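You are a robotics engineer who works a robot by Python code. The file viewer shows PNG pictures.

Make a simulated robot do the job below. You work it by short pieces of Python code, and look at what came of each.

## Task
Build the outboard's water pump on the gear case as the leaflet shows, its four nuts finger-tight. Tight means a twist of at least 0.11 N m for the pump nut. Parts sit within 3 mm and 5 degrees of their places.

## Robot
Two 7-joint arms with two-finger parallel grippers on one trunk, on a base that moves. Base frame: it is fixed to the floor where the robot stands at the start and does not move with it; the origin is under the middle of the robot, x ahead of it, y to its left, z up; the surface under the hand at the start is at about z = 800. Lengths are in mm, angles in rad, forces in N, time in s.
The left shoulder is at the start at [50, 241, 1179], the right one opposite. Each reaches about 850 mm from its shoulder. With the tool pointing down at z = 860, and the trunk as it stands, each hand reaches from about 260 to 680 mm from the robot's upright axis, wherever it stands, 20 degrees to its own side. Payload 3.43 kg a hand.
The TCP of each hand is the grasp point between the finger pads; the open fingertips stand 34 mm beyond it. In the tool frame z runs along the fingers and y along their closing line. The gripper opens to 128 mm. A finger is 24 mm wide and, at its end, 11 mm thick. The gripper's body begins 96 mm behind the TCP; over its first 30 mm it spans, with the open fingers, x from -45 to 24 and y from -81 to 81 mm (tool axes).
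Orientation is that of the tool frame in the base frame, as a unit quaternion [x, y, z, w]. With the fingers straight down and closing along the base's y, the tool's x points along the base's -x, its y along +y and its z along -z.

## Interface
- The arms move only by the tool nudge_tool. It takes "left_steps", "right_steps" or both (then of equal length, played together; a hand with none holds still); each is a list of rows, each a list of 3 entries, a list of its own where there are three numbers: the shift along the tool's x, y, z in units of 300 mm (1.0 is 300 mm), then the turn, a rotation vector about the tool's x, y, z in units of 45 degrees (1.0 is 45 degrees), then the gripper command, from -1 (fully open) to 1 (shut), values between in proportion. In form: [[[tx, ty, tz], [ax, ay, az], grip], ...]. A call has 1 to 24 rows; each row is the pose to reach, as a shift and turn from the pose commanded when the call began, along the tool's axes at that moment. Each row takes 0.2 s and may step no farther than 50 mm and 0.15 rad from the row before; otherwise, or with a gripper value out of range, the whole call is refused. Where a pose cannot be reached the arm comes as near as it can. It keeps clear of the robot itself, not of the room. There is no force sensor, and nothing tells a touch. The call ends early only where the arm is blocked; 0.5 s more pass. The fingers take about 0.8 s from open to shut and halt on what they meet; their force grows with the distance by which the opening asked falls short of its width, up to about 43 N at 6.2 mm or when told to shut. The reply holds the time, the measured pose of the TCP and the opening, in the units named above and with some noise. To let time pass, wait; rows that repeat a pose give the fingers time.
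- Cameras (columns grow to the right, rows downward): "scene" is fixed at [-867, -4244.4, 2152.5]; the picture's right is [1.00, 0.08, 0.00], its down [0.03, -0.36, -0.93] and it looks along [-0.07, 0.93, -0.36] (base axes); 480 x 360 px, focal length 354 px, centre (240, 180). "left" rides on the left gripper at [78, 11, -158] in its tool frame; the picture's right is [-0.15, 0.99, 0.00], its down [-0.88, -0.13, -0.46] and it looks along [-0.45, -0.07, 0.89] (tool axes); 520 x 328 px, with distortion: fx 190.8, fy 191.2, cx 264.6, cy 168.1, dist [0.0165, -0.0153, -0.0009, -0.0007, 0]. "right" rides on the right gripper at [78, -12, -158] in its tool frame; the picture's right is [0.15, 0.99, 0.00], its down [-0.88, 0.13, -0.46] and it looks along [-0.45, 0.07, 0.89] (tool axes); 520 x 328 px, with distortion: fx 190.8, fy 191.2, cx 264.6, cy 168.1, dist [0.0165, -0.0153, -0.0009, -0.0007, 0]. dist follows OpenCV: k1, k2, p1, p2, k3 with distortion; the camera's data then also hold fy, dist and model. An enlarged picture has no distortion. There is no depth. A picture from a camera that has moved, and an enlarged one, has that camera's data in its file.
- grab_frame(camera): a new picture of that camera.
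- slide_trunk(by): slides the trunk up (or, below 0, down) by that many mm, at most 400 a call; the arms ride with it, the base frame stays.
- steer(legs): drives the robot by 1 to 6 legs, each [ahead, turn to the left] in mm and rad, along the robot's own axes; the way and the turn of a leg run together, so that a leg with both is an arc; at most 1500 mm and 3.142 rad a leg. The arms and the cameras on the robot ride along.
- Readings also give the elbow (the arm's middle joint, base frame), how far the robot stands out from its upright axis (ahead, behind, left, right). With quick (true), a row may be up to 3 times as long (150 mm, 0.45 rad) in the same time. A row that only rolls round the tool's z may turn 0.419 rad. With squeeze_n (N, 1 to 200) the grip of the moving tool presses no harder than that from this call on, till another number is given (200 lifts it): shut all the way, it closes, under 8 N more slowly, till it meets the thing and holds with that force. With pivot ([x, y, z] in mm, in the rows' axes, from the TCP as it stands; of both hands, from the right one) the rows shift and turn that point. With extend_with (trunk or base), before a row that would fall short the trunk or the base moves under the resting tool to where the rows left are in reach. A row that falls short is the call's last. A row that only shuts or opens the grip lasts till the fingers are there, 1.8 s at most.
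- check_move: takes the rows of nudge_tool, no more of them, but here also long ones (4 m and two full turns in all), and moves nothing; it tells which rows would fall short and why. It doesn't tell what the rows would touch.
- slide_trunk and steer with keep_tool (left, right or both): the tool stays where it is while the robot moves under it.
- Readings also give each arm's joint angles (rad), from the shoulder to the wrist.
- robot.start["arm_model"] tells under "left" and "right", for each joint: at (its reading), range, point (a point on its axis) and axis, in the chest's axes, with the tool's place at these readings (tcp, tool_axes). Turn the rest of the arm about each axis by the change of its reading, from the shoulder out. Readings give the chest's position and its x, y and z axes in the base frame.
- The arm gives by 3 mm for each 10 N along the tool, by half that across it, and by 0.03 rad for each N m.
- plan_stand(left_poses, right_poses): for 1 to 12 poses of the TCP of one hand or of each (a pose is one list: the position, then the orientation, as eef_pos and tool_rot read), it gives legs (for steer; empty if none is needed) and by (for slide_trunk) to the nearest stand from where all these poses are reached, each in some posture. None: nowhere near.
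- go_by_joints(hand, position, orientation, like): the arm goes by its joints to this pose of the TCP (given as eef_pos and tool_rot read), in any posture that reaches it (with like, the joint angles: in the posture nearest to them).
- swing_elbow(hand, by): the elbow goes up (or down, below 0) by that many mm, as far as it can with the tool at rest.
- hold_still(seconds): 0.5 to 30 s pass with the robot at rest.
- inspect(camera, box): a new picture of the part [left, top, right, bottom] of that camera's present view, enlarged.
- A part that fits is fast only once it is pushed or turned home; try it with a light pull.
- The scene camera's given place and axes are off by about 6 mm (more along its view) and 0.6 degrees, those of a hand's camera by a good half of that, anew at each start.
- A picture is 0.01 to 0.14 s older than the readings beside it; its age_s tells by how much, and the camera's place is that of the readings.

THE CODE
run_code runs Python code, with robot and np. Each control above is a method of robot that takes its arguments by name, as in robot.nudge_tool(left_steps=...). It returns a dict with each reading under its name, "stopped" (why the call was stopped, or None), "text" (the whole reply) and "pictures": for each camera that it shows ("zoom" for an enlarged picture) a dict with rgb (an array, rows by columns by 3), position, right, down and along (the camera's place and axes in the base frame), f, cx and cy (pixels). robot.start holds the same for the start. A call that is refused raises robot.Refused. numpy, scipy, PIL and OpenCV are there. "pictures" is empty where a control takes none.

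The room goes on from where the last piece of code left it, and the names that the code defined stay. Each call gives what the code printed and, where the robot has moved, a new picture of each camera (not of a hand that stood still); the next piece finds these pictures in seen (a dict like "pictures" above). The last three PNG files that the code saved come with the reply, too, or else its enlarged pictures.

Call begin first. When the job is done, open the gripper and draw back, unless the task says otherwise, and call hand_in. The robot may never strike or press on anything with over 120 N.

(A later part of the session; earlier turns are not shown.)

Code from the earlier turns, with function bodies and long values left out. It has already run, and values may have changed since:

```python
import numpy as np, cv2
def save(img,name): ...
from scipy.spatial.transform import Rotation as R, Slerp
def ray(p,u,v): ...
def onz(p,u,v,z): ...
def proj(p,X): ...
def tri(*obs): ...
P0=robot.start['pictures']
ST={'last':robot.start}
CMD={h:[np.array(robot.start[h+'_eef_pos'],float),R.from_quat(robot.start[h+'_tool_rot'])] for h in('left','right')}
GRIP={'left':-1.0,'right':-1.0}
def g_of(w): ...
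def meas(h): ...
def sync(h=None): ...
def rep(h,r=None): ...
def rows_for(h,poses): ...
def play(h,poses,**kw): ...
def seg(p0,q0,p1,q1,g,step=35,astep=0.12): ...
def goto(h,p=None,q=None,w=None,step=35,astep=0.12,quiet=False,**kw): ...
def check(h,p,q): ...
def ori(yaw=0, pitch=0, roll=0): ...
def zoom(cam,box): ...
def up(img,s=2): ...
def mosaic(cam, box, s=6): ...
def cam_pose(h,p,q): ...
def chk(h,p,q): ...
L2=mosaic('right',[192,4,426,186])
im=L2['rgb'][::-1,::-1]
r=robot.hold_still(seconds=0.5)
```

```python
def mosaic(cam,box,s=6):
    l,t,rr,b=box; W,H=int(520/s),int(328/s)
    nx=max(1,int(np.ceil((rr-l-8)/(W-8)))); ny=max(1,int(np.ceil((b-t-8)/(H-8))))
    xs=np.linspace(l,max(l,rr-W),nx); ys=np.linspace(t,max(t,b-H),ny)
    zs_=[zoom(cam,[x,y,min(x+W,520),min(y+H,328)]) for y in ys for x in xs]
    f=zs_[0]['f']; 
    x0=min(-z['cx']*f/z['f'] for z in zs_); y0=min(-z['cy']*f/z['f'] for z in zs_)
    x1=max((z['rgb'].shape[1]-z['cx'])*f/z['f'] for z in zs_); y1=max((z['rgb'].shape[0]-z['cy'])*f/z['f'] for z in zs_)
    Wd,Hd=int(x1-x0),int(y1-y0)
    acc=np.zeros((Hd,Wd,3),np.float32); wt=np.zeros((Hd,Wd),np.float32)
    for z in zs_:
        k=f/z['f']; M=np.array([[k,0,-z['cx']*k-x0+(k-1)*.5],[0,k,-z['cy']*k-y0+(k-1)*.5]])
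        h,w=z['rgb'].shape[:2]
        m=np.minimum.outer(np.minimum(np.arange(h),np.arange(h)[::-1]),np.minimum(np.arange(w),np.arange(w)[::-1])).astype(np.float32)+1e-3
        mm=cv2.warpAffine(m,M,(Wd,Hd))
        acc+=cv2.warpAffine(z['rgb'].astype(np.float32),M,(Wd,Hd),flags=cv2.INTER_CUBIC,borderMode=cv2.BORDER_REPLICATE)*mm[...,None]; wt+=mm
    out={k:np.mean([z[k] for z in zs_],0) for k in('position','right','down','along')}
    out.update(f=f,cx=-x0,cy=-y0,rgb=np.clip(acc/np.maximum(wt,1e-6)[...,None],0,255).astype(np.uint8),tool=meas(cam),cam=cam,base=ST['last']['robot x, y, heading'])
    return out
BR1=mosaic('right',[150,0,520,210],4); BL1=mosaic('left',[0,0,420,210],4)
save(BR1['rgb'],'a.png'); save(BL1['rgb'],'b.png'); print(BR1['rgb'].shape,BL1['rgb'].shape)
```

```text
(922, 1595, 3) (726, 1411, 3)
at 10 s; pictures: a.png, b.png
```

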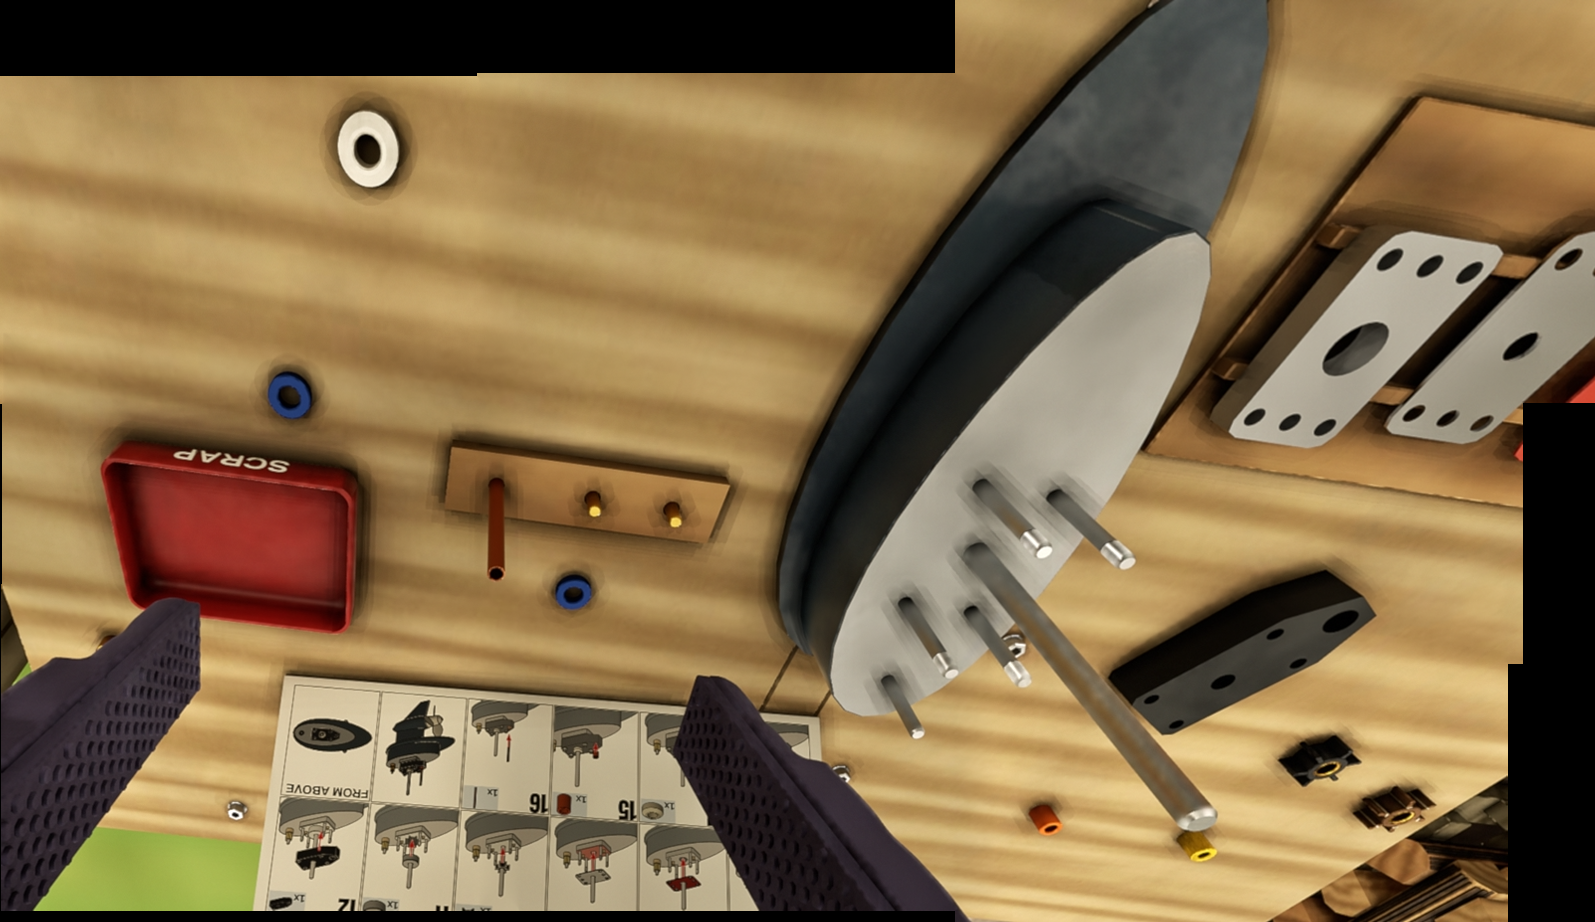

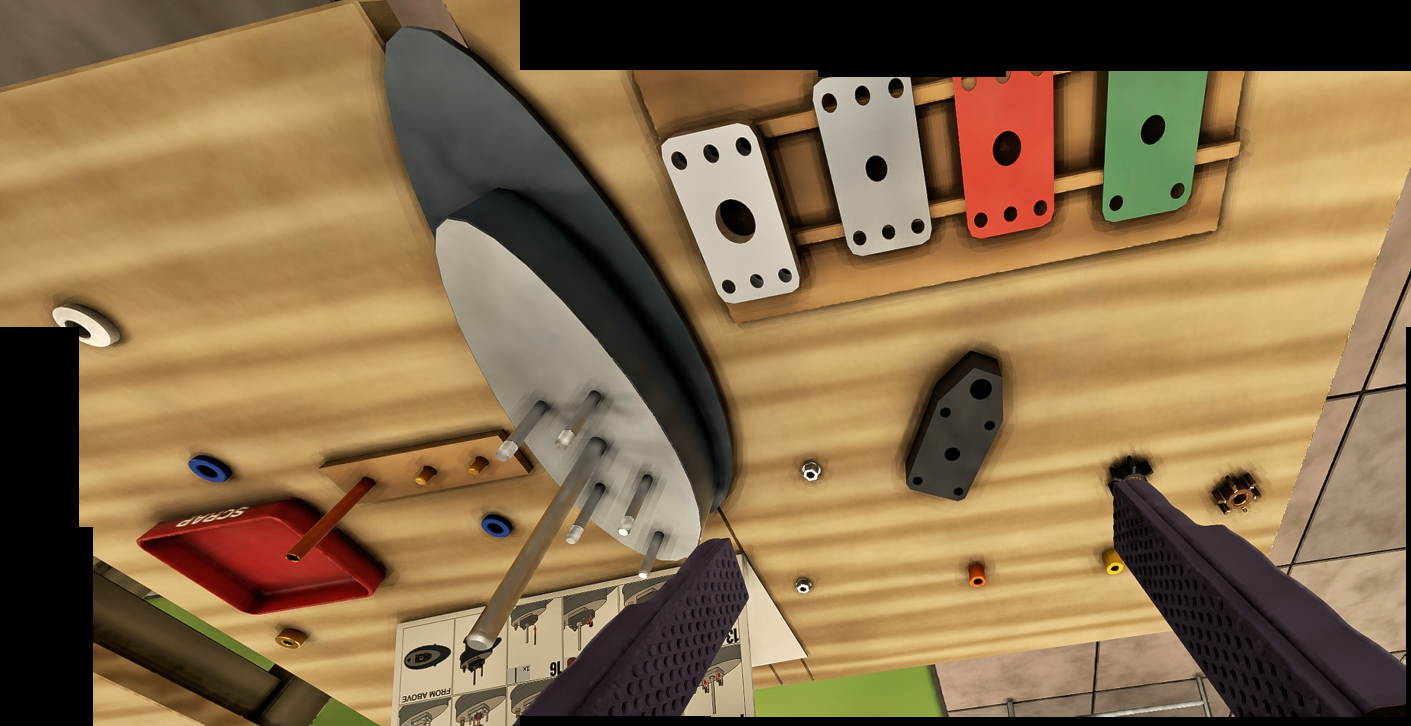

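```python
pts=dict(shaft_top=((1200,819),(478,642)),shaft_base=((975,555),(598,445)),
sNR=((1043,551),(505,455)),sNL=((1127,562),(565,440)),sFR=((950,673),(571,539)),sFL=((1023,681),(623,529)),
sNRb=((982,487),(543,407)),sNLb=((1056,497),(595,397)),
rod=((917,733),(643,574)),rodb=((888,682),(657,537)),
white=((368,150),(81,327)),seal1=((289,397),(207,469)),seal2=((573,594),(495,526)),
tube=((496,573),(292,556)),tubeb=((496,484),(369,483)),d1=((594,511),(422,479)),d2=((676,521),(475,468)),
base=((1356,349),(735,221)),plate=((1520,346),(876,168)),hous=((1223,682),(952,454)),housout=((1340,621),(980,389)),
nutA=((1018,649),(811,473)),nutB=((843,775),(803,588)),grom=((1050,827),(978,580)),coup=((1203,854),(1115,568)),imp1=((1328,768),(1132,476)),imp2=((1405,817),(1240,497)))
W0={}
for k,(a,b) in pts.items():
    X,e=tri((BR1,*a),(BL1,*b)); W0[k]=X; print(k,X,round(e[0],1))
print('red',onz(BL1,1007,148,825),'green',onz(BL1,1153,129,825))
print('bush',onz(BL1,290,638,820),'nutC',onz(BR1,236,812,820))
print('nutD',onz(P0['left'],424,121,820))
```

```text
shaft_top [ 646.82  287.96 1066.54] 0.3
shaft_base [647.42 288.57 878.57] 1.4
sNR [615.15 262.96 940.23] 1.4
sNL [606.62 303.43 938.49] 2.7
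sFR [686.22 275.51 940.86] 1.1
sFL [678.28 314.87 939.86] 1.4
sNRb [615.23 262.45 879.15] 1.0
sNLb [607.46 301.31 879.12] 1.1
rod [737.7  306.03 925.44] 0.5
rodb [737.62 305.15 879.93] 0.4
white [589.48 -73.36 815.03] 1.0
seal1 [714.14 -91.35 812.22] 0.8
seal2 [784.16 116.36 809.34] 0.9
tube [724.12  38.91 914.4 ] 0.5
tubeb [724.92  38.43 816.1 ] 0.8
d1 [713.97  97.7  828.66] 1.2
d2 [703.64 147.41 827.87] 1.7
base [509.1  411.62 835.35] 2.4
plate [482.14 503.07 818.73] 2.7
hous [688.92 563.51 828.54] 1.5
housout [627.08 582.83 828.4 ] 1.8
nutA [722.51 433.03 808.28] 0.8
nutB [878.35 405.79 806.93] 1.4
grom [864.42 604.64 814.13] 0.6
coup [847.89 758.61 813.78] 0.4
imp1 [731.24 746.27 808.91] 4.8
imp2 [753.78 865.47 810.06] 2.3
red [466.08 584.46 825.  ] green [454.39 674.02 825.  ]
bush [ 937.97 -178.45  820.  ] nutC [1093.91  -79.01  820.  ]
nutD [382.8  775.98 820.  ]
at 10 s; pictures: none, as the robot has not moved
```

```python
Ps=[];Qs=[];Bs=[]
for i in range(8):
    r=robot.hold_still(seconds=0.5); Ps.append(r['left_eef_pos']+r['right_eef_pos']); Bs.append(r['robot x, y, heading'])
    Qs.append(r['left_tool_rot'])
ST['last']=r
print(np.array(Ps)); print(Qs); print(Bs)
g=[robot.grab_frame(camera='left') for i in range(3)]
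for x in g: print(x.keys(), repr(x['pictures']['left']['position'].tolist()),x['pictures']['left']['along'].tolist())
z=zoom('scene',[305,85,445,235]); save(up(z['rgb'],2.5),'a.png')
```

```text
[[ 519.8  521.8 1149.   638.3    2.1 1131. ]
 [ 519.8  521.8 1149.   638.3    2.  1131.1]
 [ 519.8  521.8 1149.   638.3    2.  1131.1]
 [ 519.9  521.7 1149.   638.3    2.  1131.1]
 [ 519.9  521.7 1149.   638.3    2.  1131.1]
 [ 519.9  521.8 1149.   638.3    2.  1131.1]
 [ 519.8  521.8 1149.   638.3    2.  1131.1]
 [ 519.8  521.8 1149.   638.3    2.  1131.1]]
[[-0.085, 0.981, 0.015, 0.171], [-0.085, 0.981, 0.015, 0.171], [-0.085, 0.981, 0.015, 0.171], [-0.085, 0.981, 0.015, 0.171], [-0.085, 0.981, 0.015, 0.171], [-0.085, 0.981, 0.015, 0.171], [-0.085, 0.981, 0.015, 0.171], [-0.085, 0.981, 0.015, 0.171]]
[[0.4, 1.0, 0.003], [0.4, 1.0, 0.003], [0.4, 1.0, 0.003], [0.4, 1.0, 0.003], [0.4, 1.0, 0.003], [0.4, 1.0, 0.003], [0.4, 1.0, 0.003], [0.4, 1.0, 0.003]]
dict_keys(['stopped', 'text', 'taken', 'pictures']) [392.1, 511.5, 1272.1] [0.7253, 0.0575, -0.686]
dict_keys(['stopped', 'text', 'taken', 'pictures']) [392.1, 511.5, 1272.1] [0.7253, 0.0575, -0.686]
dict_keys(['stopped', 'text', 'taken', 'pictures']) [392.1, 511.5, 1272.1] [0.7253, 0.0575, -0.686]
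at 14 s; pictures: scene, a.png
```

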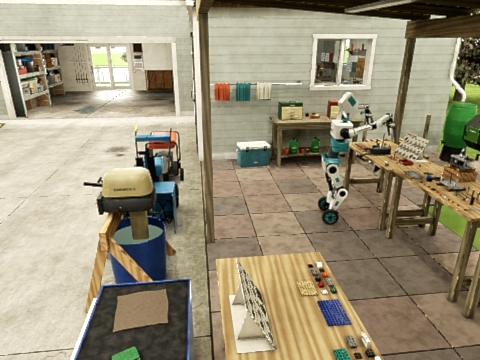

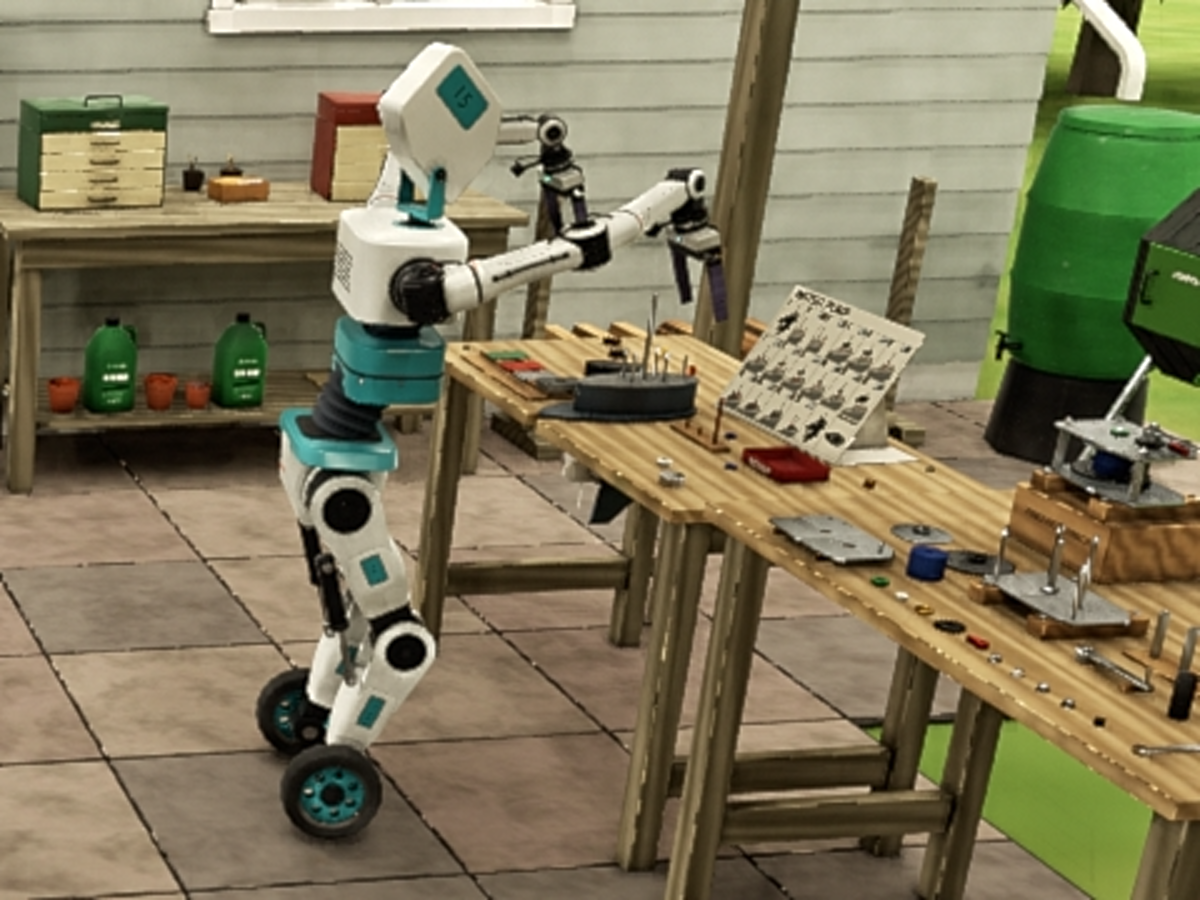

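```python
SH=np.array([647.2,288.3]); YAW=np.degrees(np.arctan2(305.6-288.3,737.7-647.2)); print('yaw',YAW)
def uv(P):
    d=np.array(P[:2])-SH; c,s=np.cos(np.radians(YAW)),np.sin(np.radians(YAW)); return np.array([c*d[0]+s*d[1],-s*d[0]+c*d[1]]+list(P[2:]))
def xy(u,v,z=None):
    c,s=np.cos(np.radians(YAW)),np.sin(np.radians(YAW)); p=[SH[0]+c*u-s*v,SH[1]+s*u+c*v]; return np.array(p+([] if z is None else [z]))
for px in [(358,2),(2,92),(1411,168),(1270,553),(760,690),(405,28)]: print(px,uv(onz(BL1,*px,800)))
for k in W0: print(k,uv(W0[k]))
goto('right',[400,-200,1180],ori(10,10)); goto('left',[380,330,1180],ori(-10,10))
```

```text
yaw 10.822113018373335
(358, 2) [-242.13  -23.78  800.  ]
(2, 92) [-241.04 -253.86  800.  ]
(1411, 168) [-60.1  604.99 800.  ]
(1270, 553) [311.82 606.21 800.  ]
(760, 690) [445.06 -53.92 800.  ]
(405, 28) [-228.94   -7.02  800.  ]
shaft_top [  -0.44   -0.26 1066.54]
shaft_base [  0.27   0.22 878.57]
sNR [-36.24 -18.87 940.23]
sNL [-37.02  22.48 938.49]
sFR [ 35.93 -19.89 940.86]
sFL [ 35.51  20.26 939.86]
sNRb [-36.25 -19.39 879.15]
sNLb [-36.59  20.24 879.12]
rod [ 92.22   0.42 925.44]
rodb [ 91.98  -0.42 879.93]
white [-124.6  -344.39  815.03]
seal1 [  -5.54 -385.46  812.22]
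seal2 [ 102.24 -194.6   809.34]
tube [  28.72 -259.4   914.4 ]
tubeb [  29.42 -260.02  816.1 ]
d1 [  29.79 -199.74  828.66]
d2 [  28.98 -148.98  827.87]
base [-112.49  147.06  835.35]
plate [-121.8   241.94  818.73]
hous [ 92.65 262.48 828.54]
housout [ 35.54 293.07 828.4 ]
nutA [101.14 128.02 808.28]
nutB [249.1   72.   806.93]
grom [272.75 269.93 814.13]
coup [285.43 424.26 813.78]
imp1 [168.53 434.05 808.91]
imp2 [213.05 546.9  810.06]
right pos [ 399.5 -200.9 1182.4] d [-0.5 -0.9  2.4] drot(deg) [ 0.42 -0.1  -0.17] w 128.0 t 16.6 stop None
left pos [ 382.3  329.1 1177. ] d [ 2.3 -0.9 -3. ] drot(deg) [-0.02  0.21 -0.14] w 128.0 t 18.6 stop None
at 19 s; pictures: scene, right, left
```

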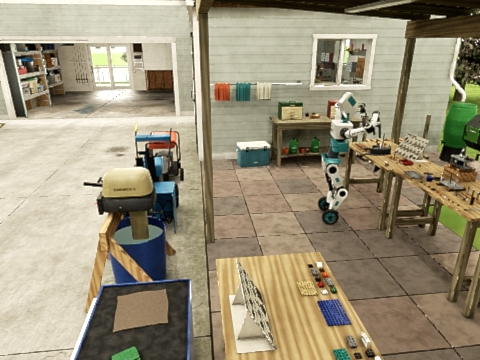

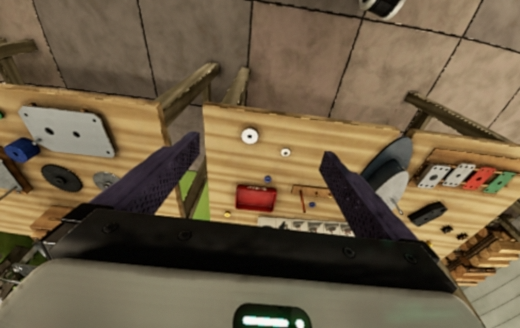

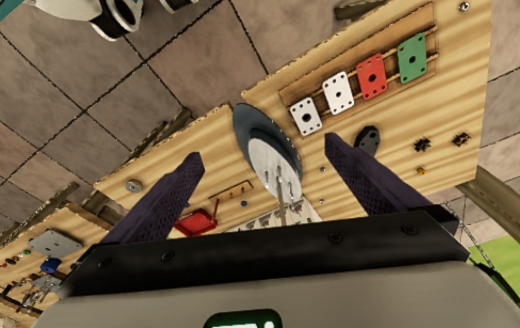

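```python
def wrap(a): return (a+np.pi)%(2*np.pi)-np.pi
def drive_to(u,v,head_deg=0,back=False):
    x,y,th=ST['last']['robot x, y, heading']; T=xy(u,v); d=T-[x,y]; hd=np.radians(YAW+head_deg)
    L=np.linalg.norm(d); a=np.arctan2(d[1],d[0])
    if back: a=wrap(a+np.pi); L=-L
    legs=[[0,float(wrap(a-th))],[float(L),0],[0,float(wrap(hd-a))]]
    legs=[l for l in legs if abs(l[0])>1 or abs(l[1])>0.004]
    r=robot.steer(legs=legs); ST['last']=r; sync(); b=r['robot x, y, heading']
    print('stop',r['stopped'],'base uv',uv(b[:2]),'head',np.degrees(b[2])-YAW,'t',r['time_s']); return r
r=drive_to(-470,0); print(r['text'])
```

```text
stop None base uv [-468.9    -8.31] head -1.1391262806624223 t 24.4
time_s: 24.4
left_eef_pos: [507.4, 584.7, 1177.2]
left_tool_rot: [0.003, 0.996, -0.002, 0.086]
left_gripper_width: 128.0
left_joint angles: [-0.068, 2.22, 0.471, 1.909, 2.246, -1.492, 0.377]
left_elbow: [186.3, 686.1, 1369.0]
right_eef_pos: [615.2, 65.0, 1182.1]
right_tool_rot: [-0.17, 0.982, 0.017, 0.086]
right_gripper_width: 128.0
right_joint angles: [2.143, 0.836, -1.47, 1.885, -1.164, 1.822, -2.185]
right_elbow: [496.4, -217.7, 1296.9]
trunk travel left (down, up): [-349.0, 52.0]
robot x, y, heading: [188.2, 192.1, 0.169]
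stands out: [429.0, 280.0, 557.0, 520.0]
chest position: [187.7, 193.8, 1179.5]
chest axes: [[0.9857, 0.1687, 0.0], [-0.1687, 0.9857, -0.0003], [0.0, 0.0003, 1.0]]
at 24 s; pictures: scene, right, left
```

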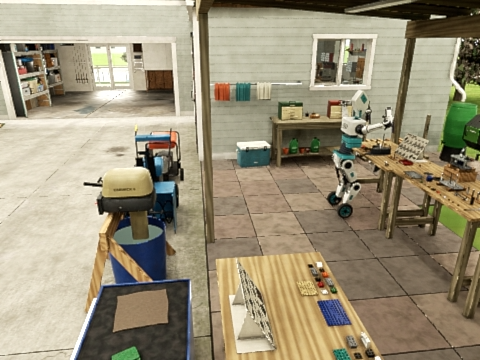

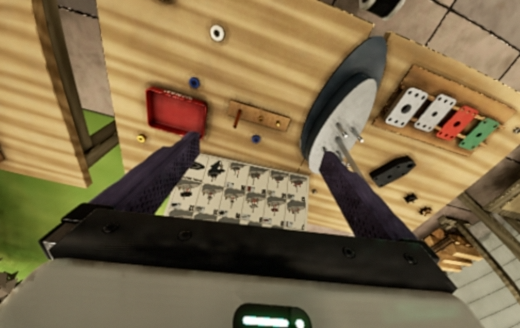

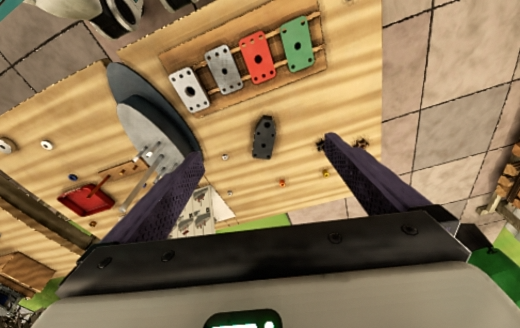

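```python
from scipy.optimize import least_squares
AM=robot.start['arm_model']
def fk_chest(h,q,allp=False):
    m=AM[h]; Rm=np.eye(3); t=np.zeros(3); pts=[]; axs=[]
    for i in range(7):
        a=np.array(m['axis'][i]);a=a/np.linalg.norm(a); p=np.array(m['point'][i])
        pts.append(Rm@p+t); axs.append(Rm@a)
        Ri=R.from_rotvec(a*(q[i]-m['at'][i])).as_matrix()
        t=Rm@(p-Ri@p)+t; Rm=Rm@Ri
    P=Rm@np.array(m['tcp'])+t; T=Rm@np.array(m['tool_axes']).T
    return (P,T,np.array(pts),np.array(axs)) if allp else (P,T)
def chest():
    r=ST['last']; return np.array(r['chest position']),np.array(r['chest axes']).T
def chest_at(u,v,head,z):
    return xy(u,v,z),R.from_euler('z',YAW+head,degrees=True).as_matrix()
def ik(h,p,q,q0=None,ch=None,iters=80):
    cp,cr=ch or chest(); Pt=cr.T@(np.array(p)-cp); Tt=cr.T@q.as_matrix()
    rg=np.array(AM[h]['range']); x=np.array(ST['last'][h+'_joint angles'] if q0 is None else q0,float)
    for it in range(iters):
        P,T,pts,axs=fk_chest(h,x,True)
        e=np.r_[(Pt-P)/300,R.from_matrix(Tt@T.T).as_rotvec()]
        if np.linalg.norm(e)<1e-4: break
        J=np.vstack([np.cross(axs,P-pts).T/300,axs.T])
        w=np.ones(7)
        for k in range(2):
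            Jw=J*w; dx=w*(Jw.T@np.linalg.solve(Jw@Jw.T+1e-3*np.eye(6),e))
            w=np.where(((x<=rg[:,0]+.021)&(dx<0))|((x>=rg[:,1]-.021)&(dx>0)),0,w)
        dx*=min(1,0.3/max(abs(dx).max(),1e-9)); x=np.clip(x+dx,rg[:,0]+.02,rg[:,1]-.02)
    return x,np.linalg.norm(e[:3])*300,np.degrees(np.linalg.norm(e[3:])),cp+cr@pts[3]
for h in('left','right'):
    P,T=fk_chest(h,ST['last'][h+'_joint angles']); cp,cr=chest(); print(h,cp+cr@P-meas(h)[0])
# small moves
p0=CMD['right'][0].copy()
for d in [(0,0,0),(1,0,0),(2,0,0),(3,0,0),(2,0,0),(1,0,0),(0,0,0),(0,0,-1),(0,0,-2),(0,0,-1),(0,0,0),(0,1,0),(0,2,0),(0,0,0)]:
    goto('right',p0+d,quiet=True); print(d,meas('right')[0]-p0,np.degrees((meas('right')[1]*CMD['right'][1].inv()).as_rotvec()),ST['last']['time_s'])
```

```text
left [ 1.12 -0.28  1.01]
right [ 0.72 -0.86  1.81]
(0, 0, 0) [ 0.  -0.5 -0.1] [ 0.1   0.13 -0.1 ] 24.7
(1, 0, 0) [ 0.7 -0.1 -0.4] [ 0.12  0.02 -0.1 ] 25.1
(2, 0, 0) [ 1.7 -1.1  1.5] [ 0.12  0.02 -0.1 ] 25.6
(3, 0, 0) [2.7 0.3 0.7] [-0.01  0.11 -0.11] 26.0
(2, 0, 0) [ 1.4 -1.5  0.7] [-0.01  0.11 -0.11] 26.5
(1, 0, 0) [ 1.  -1.7  1.6] [-0.01  0.11 -0.11] 26.9
(0, 0, 0) [ 0.3 -0.5  0. ] [ 0.14 -0.09 -0.1 ] 27.3
(0, 0, -1) [-0.2 -0.3 -0.4] [ 0.1   0.13 -0.1 ] 27.9
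(0, 0, -2) [-0.4  0.5 -0.9] [ 0.12  0.02 -0.1 ] 28.5
(0, 0, -1) [ 0.5 -0.3 -1.7] [ 0.12  0.02 -0.1 ] 29.0
(0, 0, 0) [-0.3 -1.1 -0.5] [-0.01  0.11 -0.11] 29.5
(0, 1, 0) [0.6 0.7 0. ] [-0.01  0.11 -0.11] 30.2
(0, 2, 0) [0.  2.1 0.5] [ 0.01  0.   -0.11] 30.8
(0, 0, 0) [ 0.   0.7 -0.3] [ 0.13  0.02 -0.22] 31.4
at 31 s; pictures: scene
```

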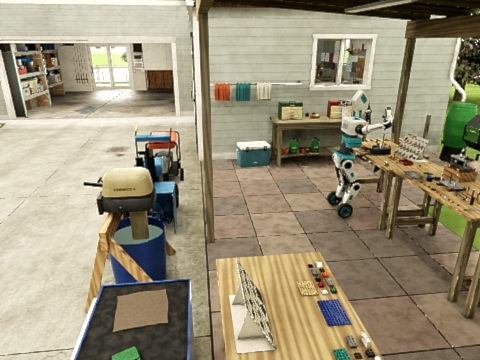

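```python
def blue_c(z):
    im=z['rgb'].astype(float); m=np.clip((im[...,2]-im[...,0]+20)/40,0,1)*(im[...,2]>im[...,0]-20)
    ys,xs=np.mgrid[:m.shape[0],:m.shape[1]]; return (m*xs).sum()/m.sum(),(m*ys).sum()/m.sum()
res=[]
for i in range(10):
    goto('right',p0,quiet=True)
    a=meas('right')[0]-p0
    z=zoom('right',[152,55,238,109]); c=blue_c(z)
    ST['last']=robot.hold_still(seconds=0.5); b=meas('right')[0]-p0
    z2=zoom('right',[152,55,238,109]); c2=blue_c(z2)
    print(a,b,z2['position'],np.round(c,2),np.round(c2,2),onz(z2,*c2,808)[:2], ST['last']['right_joint angles'])
```

```text
[ 0.2  0.5 -0.4] [ 0.2  0.6 -0.5] [ 522.2   18.3 1323.5] [256.09 168.3 ] [255.9  168.59] [717.39 -91.64] [2.138, 0.834, -1.464, 1.885, -1.166, 1.826, -2.183]
[ 0.2  0.6 -0.5] [ 0.2  0.6 -0.4] [ 522.2   18.4 1323.6] [255.78 168.5 ] [255.84 168.32] [717.4 -91.6] [2.138, 0.834, -1.464, 1.885, -1.166, 1.826, -2.183]
[ 0.1  0.6 -0.4] [ 0.2  0.6 -0.4] [ 522.2   18.4 1323.6] [255.88 168.38] [255.87 168.34] [717.41 -91.58] [2.138, 0.834, -1.464, 1.885, -1.166, 1.826, -2.183]
[ 0.2  0.6 -0.4] [ 0.2  0.6 -0.4] [ 522.2   18.4 1323.6] [255.86 168.42] [255.84 168.33] [717.41 -91.57] [2.138, 0.834, -1.464, 1.885, -1.166, 1.826, -2.183]
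[ 0.2  0.6 -0.4] [ 0.2  0.6 -0.4] [ 522.2   18.4 1323.6] [255.86 168.47] [255.87 168.35] [717.41 -91.56] [2.138, 0.834, -1.464, 1.885, -1.166, 1.826, -2.183]
[ 0.2  0.6 -0.4] [ 0.2  0.6 -0.4] [ 522.2   18.4 1323.6] [255.85 168.4 ] [255.87 168.35] [717.41 -91.58] [2.138, 0.834, -1.464, 1.885, -1.166, 1.826, -2.183]
[ 0.2  0.6 -0.4] [ 0.2  0.6 -0.4] [ 522.2   18.4 1323.6] [255.84 168.36] [255.85 168.35] [717.41 -91.59] [2.138, 0.834, -1.464, 1.885, -1.166, 1.826, -2.183]
[ 0.2  0.6 -0.4] [ 0.2  0.6 -0.4] [ 522.2   18.4 1323.6] [255.89 168.4 ] [255.9 168.4] [717.42 -91.61] [2.138, 0.834, -1.464, 1.885, -1.166, 1.826, -2.183]
[ 0.2  0.6 -0.4] [ 0.2  0.6 -0.4] [ 522.2   18.4 1323.6] [255.84 168.43] [255.86 168.35] [717.41 -91.59] [2.138, 0.834, -1.464, 1.885, -1.166, 1.826, -2.183]
[ 0.2  0.6 -0.4] [ 0.2  0.6 -0.4] [ 522.2   18.4 1323.6] [255.88 168.38] [255.9  168.38] [717.42 -91.61] [2.138, 0.834, -1.464, 1.885, -1.166, 1.826, -2.183]
at 39 s; pictures: scene, 139_zoom.png, 141_zoom.png, 143_zoom.png
```

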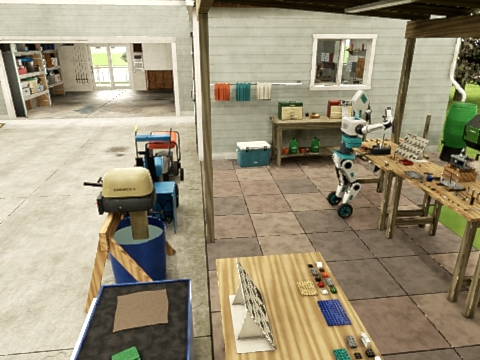

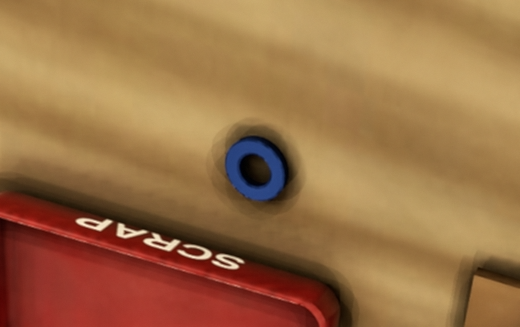

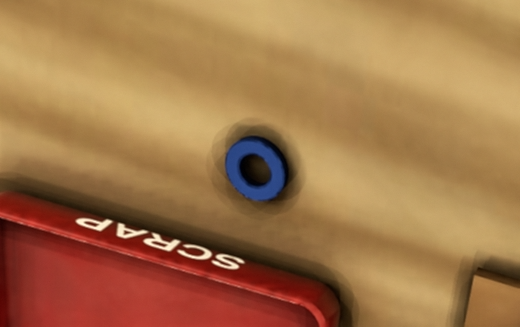

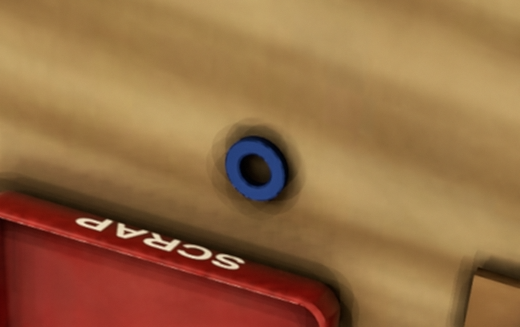

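```python
for d in [(1,0,0),(0,0,0),(0,1,0),(0,0,0),(0,0,1),(0,0,0),(0.3,0,0),(0,0,0),(10,0,0),(0,0,0),(-10,0,0),(0,0,0),(0,10,0),(0,0,0),(0,-10,0),(0,0,0)]:
    goto('right',p0+d,quiet=True)
    a=meas('right')[0]-p0
    ST['last']=robot.hold_still(seconds=0.5); b=meas('right')[0]-p0
    z2=zoom('right',[152,55,238,109]); c2=blue_c(z2)
    print(d,b,z2['position'],np.round(c2,2),onz(z2,*c2,808)[:2], ST['last']['right_joint angles'],ST['last']['chest position'])
save(np.zeros((8,8,3)),'a.png')
```

```text
(1, 0, 0) [ 1.  -1.9 -1.3] [ 522.7   18.  1323.5] [258.84 167.3 ] [717.29 -91.15] [2.136, 0.836, -1.464, 1.883, -1.168, 1.827, -2.189] [187.8, 193.5, 1179.5]
(0, 0, 0) [ 0.4 -0.7  0.9] [ 521.9   17.8 1323.9] [258.44 169.37] [717.11 -90.08] [2.138, 0.838, -1.463, 1.887, -1.166, 1.827, -2.185] [187.7, 193.5, 1179.5]
(0, 1, 0) [-0.6  1.4  0.6] [ 521.8   19.1 1324.4] [253.51 167.22] [718.29 -91.78] [2.136, 0.831, -1.463, 1.885, -1.166, 1.826, -2.182] [187.8, 193.5, 1179.5]
(0, 0, 0) [-0.3 -0.5  1. ] [ 521.7   18.7 1324.4] [256.04 168.47] [715.64 -91.31] [2.136, 0.834, -1.463, 1.885, -1.166, 1.826, -2.183] [187.8, 193.5, 1179.5]
(0, 0, 1) [-1.   0.1  0.5] [ 521.4   17.5 1324.9] [259.18 168.7 ] [716.92 -91.64] [2.138, 0.836, -1.461, 1.883, -1.164, 1.829, -2.185] [187.8, 193.5, 1179.5]
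(0, 0, 0) [ 0.6 -1.4  0. ] [ 521.9   17.9 1325.7] [258.4  169.52] [718.22 -91.68] [2.136, 0.838, -1.461, 1.887, -1.166, 1.827, -2.185] [187.8, 193.5, 1179.5]
(0.3, 0, 0) [ 0.6 -1.4  0. ] [ 521.8   17.9 1325.7] [258.48 169.32] [718.1  -91.62] [2.136, 0.838, -1.461, 1.887, -1.166, 1.827, -2.185] [187.8, 193.5, 1179.5]
(0, 0, 0) [ 0.6 -1.4  0. ] [ 521.8   17.9 1325.7] [258.48 169.38] [718.15 -91.69] [2.136, 0.838, -1.461, 1.887, -1.166, 1.827, -2.185] [187.8, 193.5, 1179.5]
(10, 0, 0) [ 8.6 -0.6 -0.2] [ 532.    17.3 1324.5] [265.8  146.94] [717.12 -91.38] [2.126, 0.827, -1.466, 1.854, -1.185, 1.829, -2.213] [187.7, 193.5, 1179.5]
(0, 0, 0) [-0.7 -0.7 -1. ] [ 520.1   17.1 1324.6] [258.04 171.19] [716.71 -91.77] [2.133, 0.838, -1.454, 1.888, -1.166, 1.833, -2.182] [187.8, 193.5, 1179.5]
(-10, 0, 0) [-10.   -0.9  -1.3] [ 510.8   16.4 1322.3] [252.56 193.89] [716.6  -92.95] [2.136, 0.85, -1.445, 1.923, -1.152, 1.831, -2.155] [187.8, 193.5, 1179.5]
(0, 0, 0) [-0.8 -2.1 -1.8] [ 522.1   17.9 1322.4] [259.21 170.93] [717.35 -90.4 ] [2.122, 0.841, -1.45, 1.89, -1.173, 1.833, -2.183] [187.7, 193.5, 1179.5]
(0, 10, 0) [ 0.5 10.6 -1.5] [ 522.7   28.8 1321.8] [232.03 155.18] [717.46 -90.88] [2.119, 0.806, -1.449, 1.878, -1.175, 1.824, -2.164] [187.7, 193.5, 1179.5]
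(0, 0, 0) [-1.5 -0.3  0.4] [ 522.1   18.3 1322.6] [257.11 168.08] [717.08 -91.37] [2.142, 0.836, -1.47, 1.885, -1.164, 1.824, -2.187] [187.8, 193.6, 1179.2]
(0, -10, 0) [-0.4 -9.6  0.7] [ 520.6    8.9 1322.5] [278.32 181.37] [717.03 -91.95] [2.14, 0.864, -1.464, 1.895, -1.164, 1.834, -2.201] [186.9, 195.0, 1178.1]
(0, 0, 0) [-1.8  0.  -1. ] [ 520.9   19.4 1323.9] [256.21 171.84] [719.03 -89.73] [2.138, 0.838, -1.463, 1.89, -1.164, 1.826, -2.182] [186.9, 194.0, 1178.0]
at 55 s; pictures: scene, a.png
```

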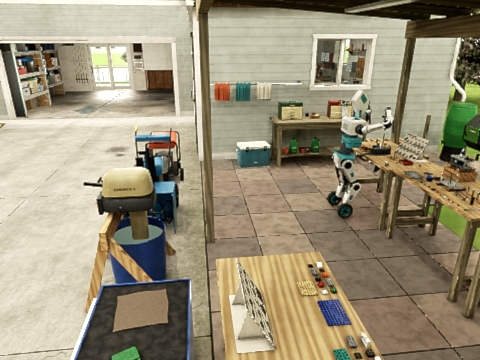

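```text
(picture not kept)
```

```python
RZ=R.from_euler('z',YAW,degrees=True)
def O(yaw=0,pitch=0,roll=0): return RZ*ori(yaw,pitch,roll)
def ikpath(h,wps,q0=None,ch=None,start=None):
    x=np.array(ST['last'][h+'_joint angles'] if q0 is None else q0); p,q=start or CMD[h]; worst=0
    for P,Q in wps:
        for a,b,_ in seg(p,q,P,Q,0,60,0.25):
            x,e,ea,el=ik(h,a,b,x,ch); worst=max(worst,e,ea*5)
        p,q=P,Q
    return x,round(worst,1),uv(el)
print(ikpath('right',[(xy(-100,-140,1170),O(0,0))]))
print(ikpath('left',[(xy(-100,130,1250),O(-80,65))]))
print(chk('right',xy(-100,-140,1170),O(0,0)),chk('left',xy(-100,130,1250),O(-80,65)))
```

```text
(array([ 2.13,  0.6 , -1.5 ,  1.8 , -1.02,  1.82, -1.87]), np.float64(0.0), array([-201.89, -410.06, 1321.92]))
(array([-0.36,  1.86,  0.83,  2.08,  2.79, -0.92, -0.82]), np.float64(0.0), array([-360.12,  525.66, 1269.35]))
True True
at 55 s; pictures: scene
```

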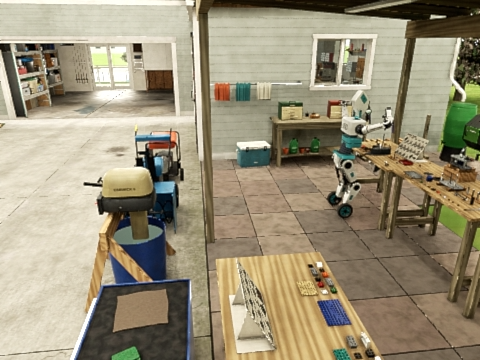

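```python
goto('right',xy(-100,-140,1170),O(0,0)); goto('left',xy(-100,130,1250),O(-80,72))
G1=mosaic('left',[180,20,360,215],4); save(G1['rgb'][::-1,::-1],'a.png'); G1t=meas('right')
```

```text
right pos [ 575.8  132.2 1170.2] d [0.54 0.19 0.2 ] drot(deg) [ 0.02 -0.23 -0.15] w 128.0 t 56.5 stop None
left pos [ 527.9  397.6 1250.6] d [3.33 0.39 0.6 ] drot(deg) [-0.17 -0.2   0.16] w 128.0 t 59.7 stop None
at 60 s; pictures: scene, right, left, a.png
```

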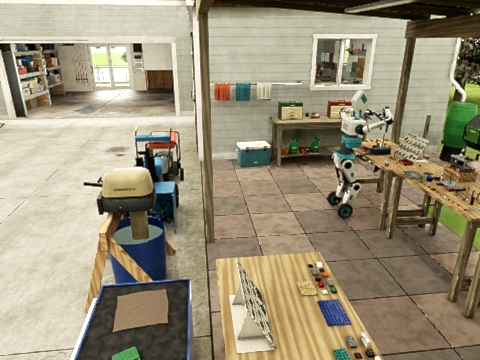

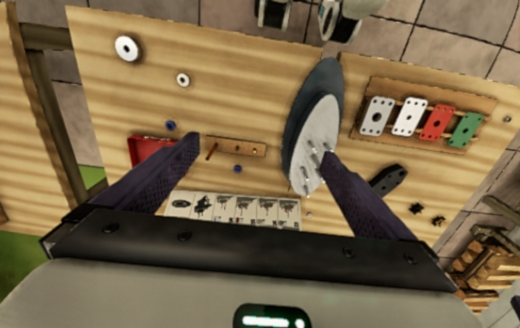

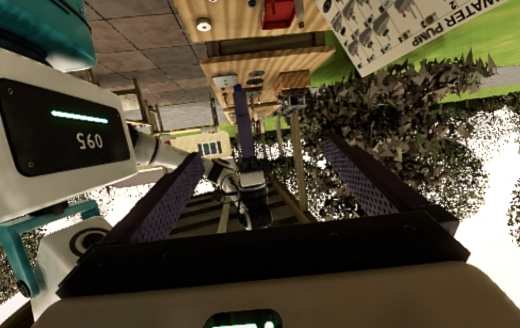

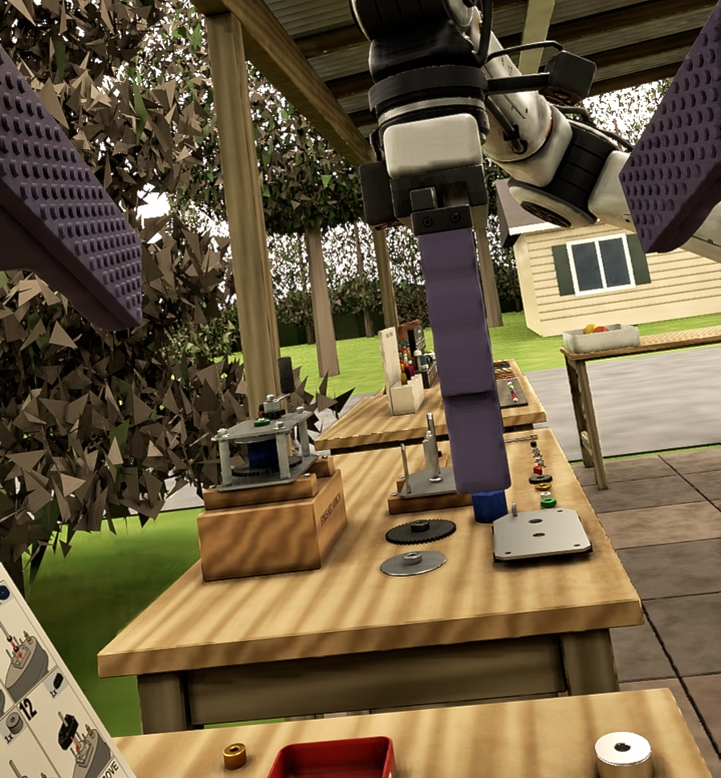

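```python
def grip(h,w,n=None,rows=1):
    kw={} if n is None else dict(squeeze_n=n)
    r=play(h,[(CMD[h][0],CMD[h][1],g_of(w))]*rows,**kw); return r[h+'_gripper_width']
goto('right',xy(-100,-100,1190),O(90,0)); print(grip('right',24))
print(ST['last']['right_joint angles'])
G2=mosaic('left',[205,50,325,215],6); G2t=meas('right')
def toolplane(p,u,v,T,axis=0,val=0):
    o,d=ray(p,u,v); o=T[1].inv().apply(o-T[0]); d=T[1].inv().apply(d); return o+d*(val-o[axis])/d[axis]
def ortho(p,origin,ex,ey,xr,yr,s=4,grid=10,flip=False):
    xs=np.arange(xr[0],xr[1],1/s); ys=np.arange(yr[0],yr[1],1/s); X,Y=np.meshgrid(xs,ys)
    Pw=np.array(origin)+X.reshape(-1,1)*np.array(ex)+Y.reshape(-1,1)*np.array(ey)
    q=proj(p,Pw).astype(np.float32)
    im=cv2.remap(p['rgb'],q[:,0].reshape(X.shape),q[:,1].reshape(X.shape),cv2.INTER_CUBIC)
    if grid:
        ov=im.copy()
        for x in np.arange(np.ceil(xr[0]/grid)*grid,xr[1],grid):
            c=int(round((x-xr[0])*s)); cv2.line(ov,(c,0),(c,im.shape[0]),(0,255,255),1)
        for y in np.arange(np.ceil(yr[0]/grid)*grid,yr[1],grid):
            c=int(round((y-yr[0])*s)); cv2.line(ov,(0,c),(im.shape[1],c),(0,255,255),1)
        im=cv2.addWeighted(ov,0.3,im,0.7,0)
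        k=max(1,int(np.ceil(36/(grid*s))))*grid
        for x in np.arange(np.ceil(xr[0]/k)*k,xr[1],k): cv2.putText(im,'%g'%x,(int((x-xr[0])*s)+1,11),0,0.38,(0,255,0),1)
        for y in np.arange(np.ceil(yr[0]/k)*k,yr[1],k): cv2.putText(im,'%g'%y,(1,int((y-yr[0])*s)-1),0,0.38,(0,255,0),1)
    return im
T=G2t; a=ortho(G2,T[0]+T[1].apply([-12,0,0]),T[1].apply([0,1,0]),T[1].apply([0,0,1]),(-100,100),(-180,50),4)
T=G1t; b=ortho(G1,T[0],T[1].apply([1,0,0]),T[1].apply([0,0,1]),(-70,120),(-180,50),4)
save(np.hstack([a,b]),'a.png')
```

```text
right pos [ 568.8  165.5 1187.4] d [ 1.05 -5.8  -2.6 ] drot(deg) [  0.09  -0.07 -15.93] w 128.0 t 62.3 stop None
24.3
[1.937, 0.442, -1.203, 1.716, -1.127, 2.011, -3.014]
at 64 s; pictures: scene, right, a.png
```

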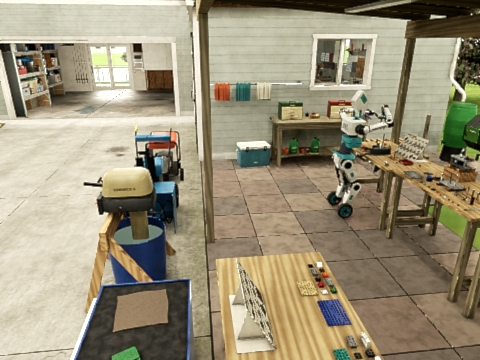

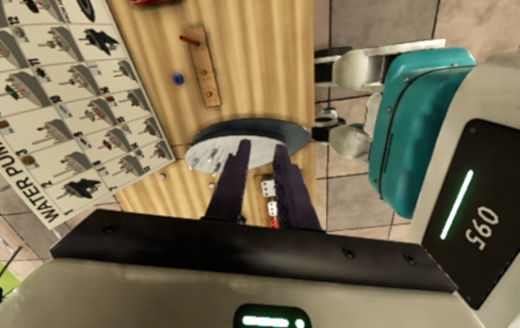

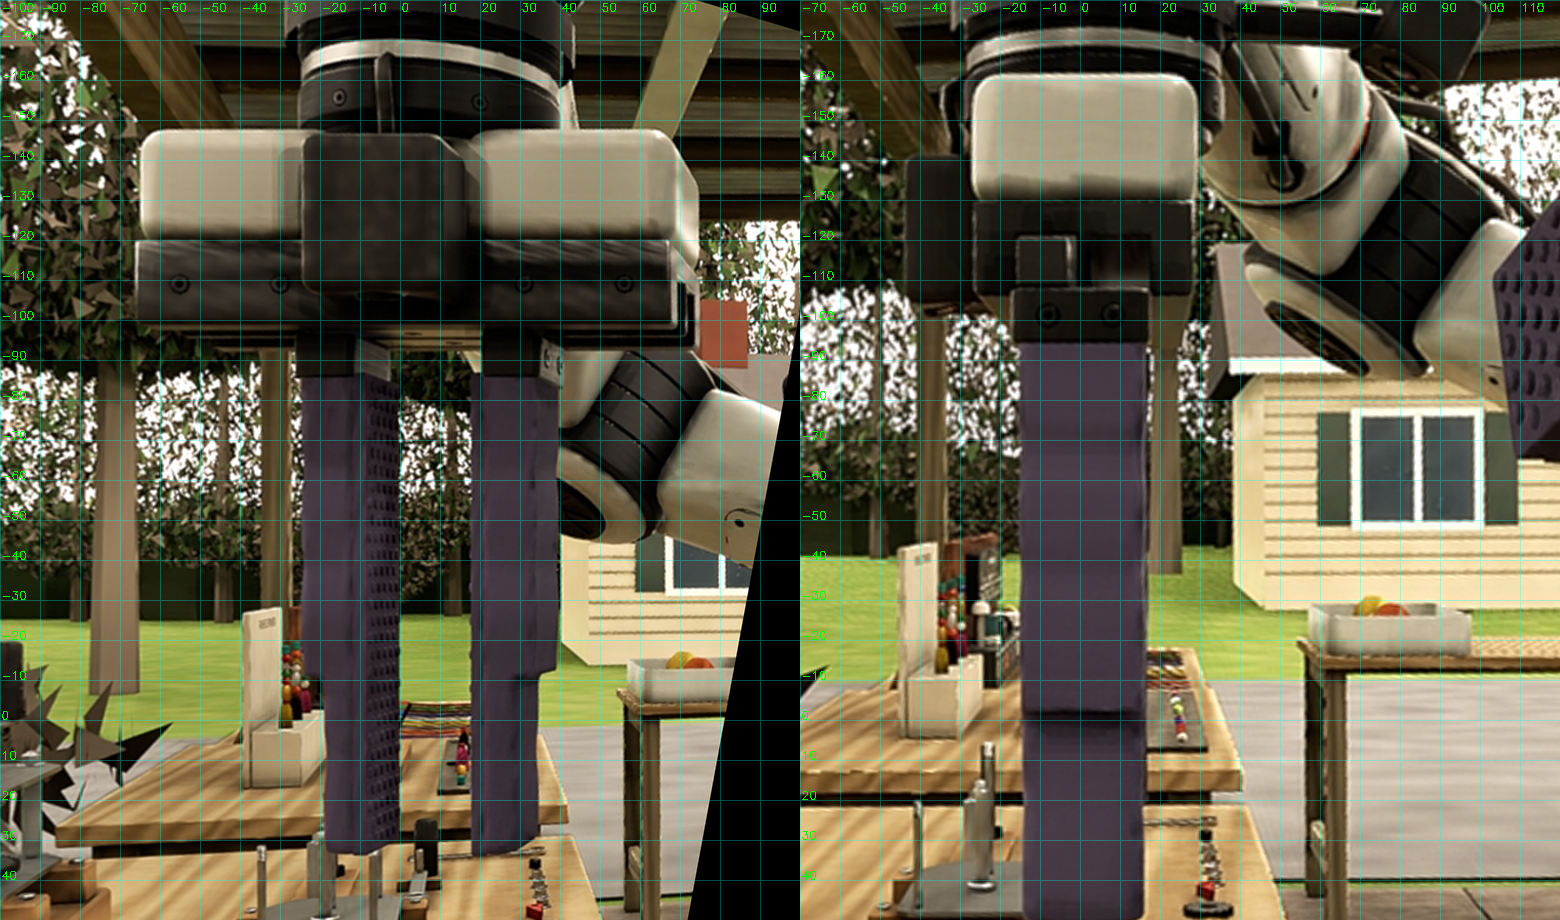

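```python
def play(h,poses,tol=9,**kw):
    r=None
    for i in range(0,len(poses),24):
        ch=poses[i:i+24]
        r=robot.nudge_tool(**{h+'_steps':rows_for(h,ch)},**kw); ST['last']=r
        GRIP[h]=ch[-1][2]
        CMD[h]=[np.array(ch[-1][0],float),ch[-1][1]]
        p,q=meas(h); dp=np.linalg.norm(p-CMD[h][0]); da=np.degrees((q*CMD[h][1].inv()).magnitude())
        extra=[l for l in r['text'].split('\n') if 'short' in l or 'block' in l]
        if r['stopped'] or extra or dp>tol or da>3:
            print('!! SHORT/STOP',r['stopped'],extra,'dp',round(dp,1),'da',round(da,1),r[h+'_joint angles'])
            if r['stopped'] or extra: sync(h)
            raise RuntimeError('move fell short')
    return r
sync('right')
r=robot.nudge_tool(right_steps=[[[0,0,0],[0,0,0.15],GRIP['right']]]); ST['last']=r; rep('right'); print(r['text'])
```

```text
right pos [ 567.   164.7 1186.9] d [-1.3 -0.6 -0.6] drot(deg) [-0.16  0.01 -6.91] w 24.3 t 64.5 stop None
time_s: 64.5
left_eef_pos: [525.7, 397.8, 1250.1]
left_tool_rot: [0.457, 0.667, -0.332, 0.486]
left_gripper_width: 128.0
left_joint angles: [-0.356, 1.794, 0.764, 2.122, 2.866, -0.834, -0.934]
left_elbow: [189.3, 743.0, 1251.2]
right_eef_pos: [567.0, 164.7, 1186.9]
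right_tool_rot: [-0.628, 0.778, -0.001, 0.0]
right_gripper_width: 24.3
right_joint angles: [1.991, 0.459, -1.278, 1.721, -1.093, 1.96, -2.916]
right_elbow: [558.3, -110.2, 1296.1]
right joints allow a turn about the tool's z of: [6.283, 0.0]
trunk travel left (down, up): [-349.0, 52.0]
robot x, y, heading: [188.2, 192.0, 0.169]
stands out: [449.0, 280.0, 608.0, 426.0]
chest position: [186.6, 194.4, 1177.2]
chest axes: [[0.9857, 0.1682, 0.0004], [-0.1682, 0.9857, 0.0], [-0.0003, -0.0001, 1.0]]
at 64 s; pictures: scene, right
```

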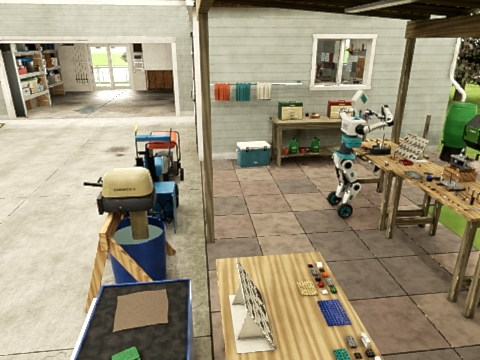

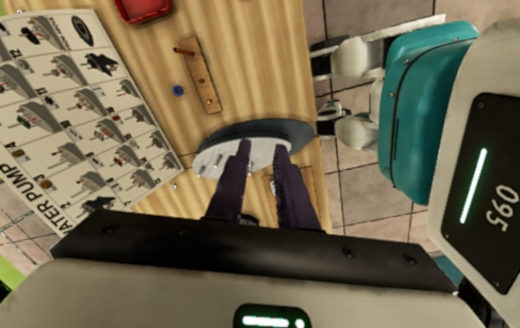

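```python
sync('right')
goto('left',xy(-100,330,1180),O(-20,15))
goto('right',xy(-120,-380,1200),O(0,20),w=128)
j=np.array(ST['last']['right_joint angles']); print(j)
like=j.copy(); like[4]+=np.pi; like[5]*=-1; like[6]+=np.pi
print(like, ik('right',*CMD['right'],q0=like))
```

```text
left pos [ 487.9  594.9 1181. ] d [0.88 1.25 1.  ] drot(deg) [ 0.17 -0.01 -0.06] w 128.0 t 67.3 stop None
right pos [ 600.7 -106.8 1197.5] d [ 0.02  0.67 -2.5 ] drot(deg) [ 0.45 -0.21 -0.03] w 127.4 t 69.9 stop None
[ 2.13  1.36 -1.29  2.04 -1.28  1.97 -2.41]
[ 2.13  1.36 -1.29  2.04  1.86 -1.97  0.73] (array([ 2.14,  1.35, -1.29,  2.03,  1.86, -1.99,  0.73]), np.float64(6.423914352332768e-05), np.float64(5.1424528341587426e-06), array([ 395.83, -316.9 , 1229.65]))
at 70 s; pictures: scene, right, left
```

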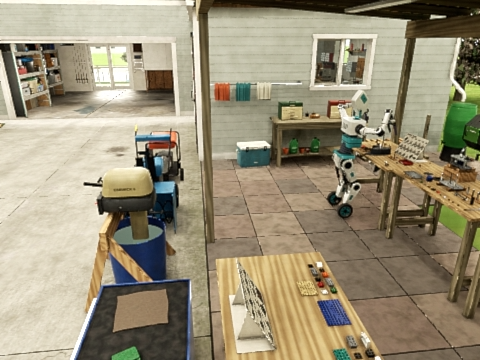

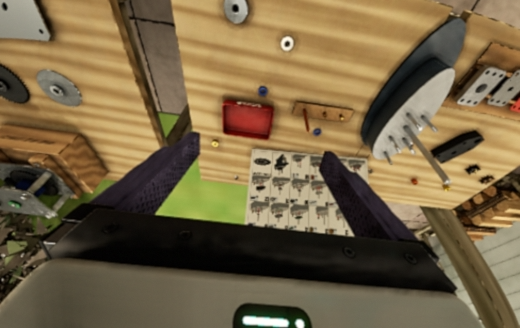

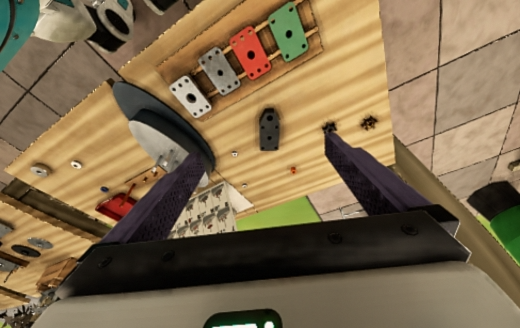

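```python
def gbj(h,p,q,like=None):
    kw={} if like is None else dict(like=[float(x) for x in like])
    r=robot.go_by_joints(hand=h,position=[float(x) for x in p],orientation=[float(x) for x in q.as_quat()],**kw); ST['last']=r
    CMD[h]=[np.array(p,float),q]; rep(h); print(r[h+'_joint angles']); return r
Pf,Qf=xy(40,-330,1350),O(10,75)
print(ikpath('right',[(Pf,Qf)]))
if chk('right',Pf,Qf):
    goto('right',Pf,Qf)
    j=np.array(ST['last']['right_joint angles']); print(j)
    like=j.copy(); like[4]+=np.pi; like[5]*=-1; like[6]+=np.pi; print(like)
    gbj('right',Pf,Qf,like)
```

```text
(array([ 2.04,  1.32, -1.24,  2.03, -1.82,  1.11, -2.5 ]), np.float64(0.0), array([-347.15, -544.32, 1228.27]))
right pos [ 749.6  -26.8 1348.4] d [ 1.15  1.52 -1.6 ] drot(deg) [ 0.31 -0.06  0.19] w 127.4 t 72.2 stop None
[ 2.04  1.32 -1.25  2.03 -1.82  1.1  -2.5 ]
[ 2.04  1.32 -1.25  2.03  1.32 -1.1   0.64]
right pos [ 748.4  -27.5 1350.6] d [-0.05  0.82  0.6 ] drot(deg) [ 0.21 -0.1  -0.07] w 127.4 t 77.2 stop None
[2.012, 1.307, -1.197, 2.028, 1.318, -1.127, 0.639]
at 77 s; pictures: scene, right
```

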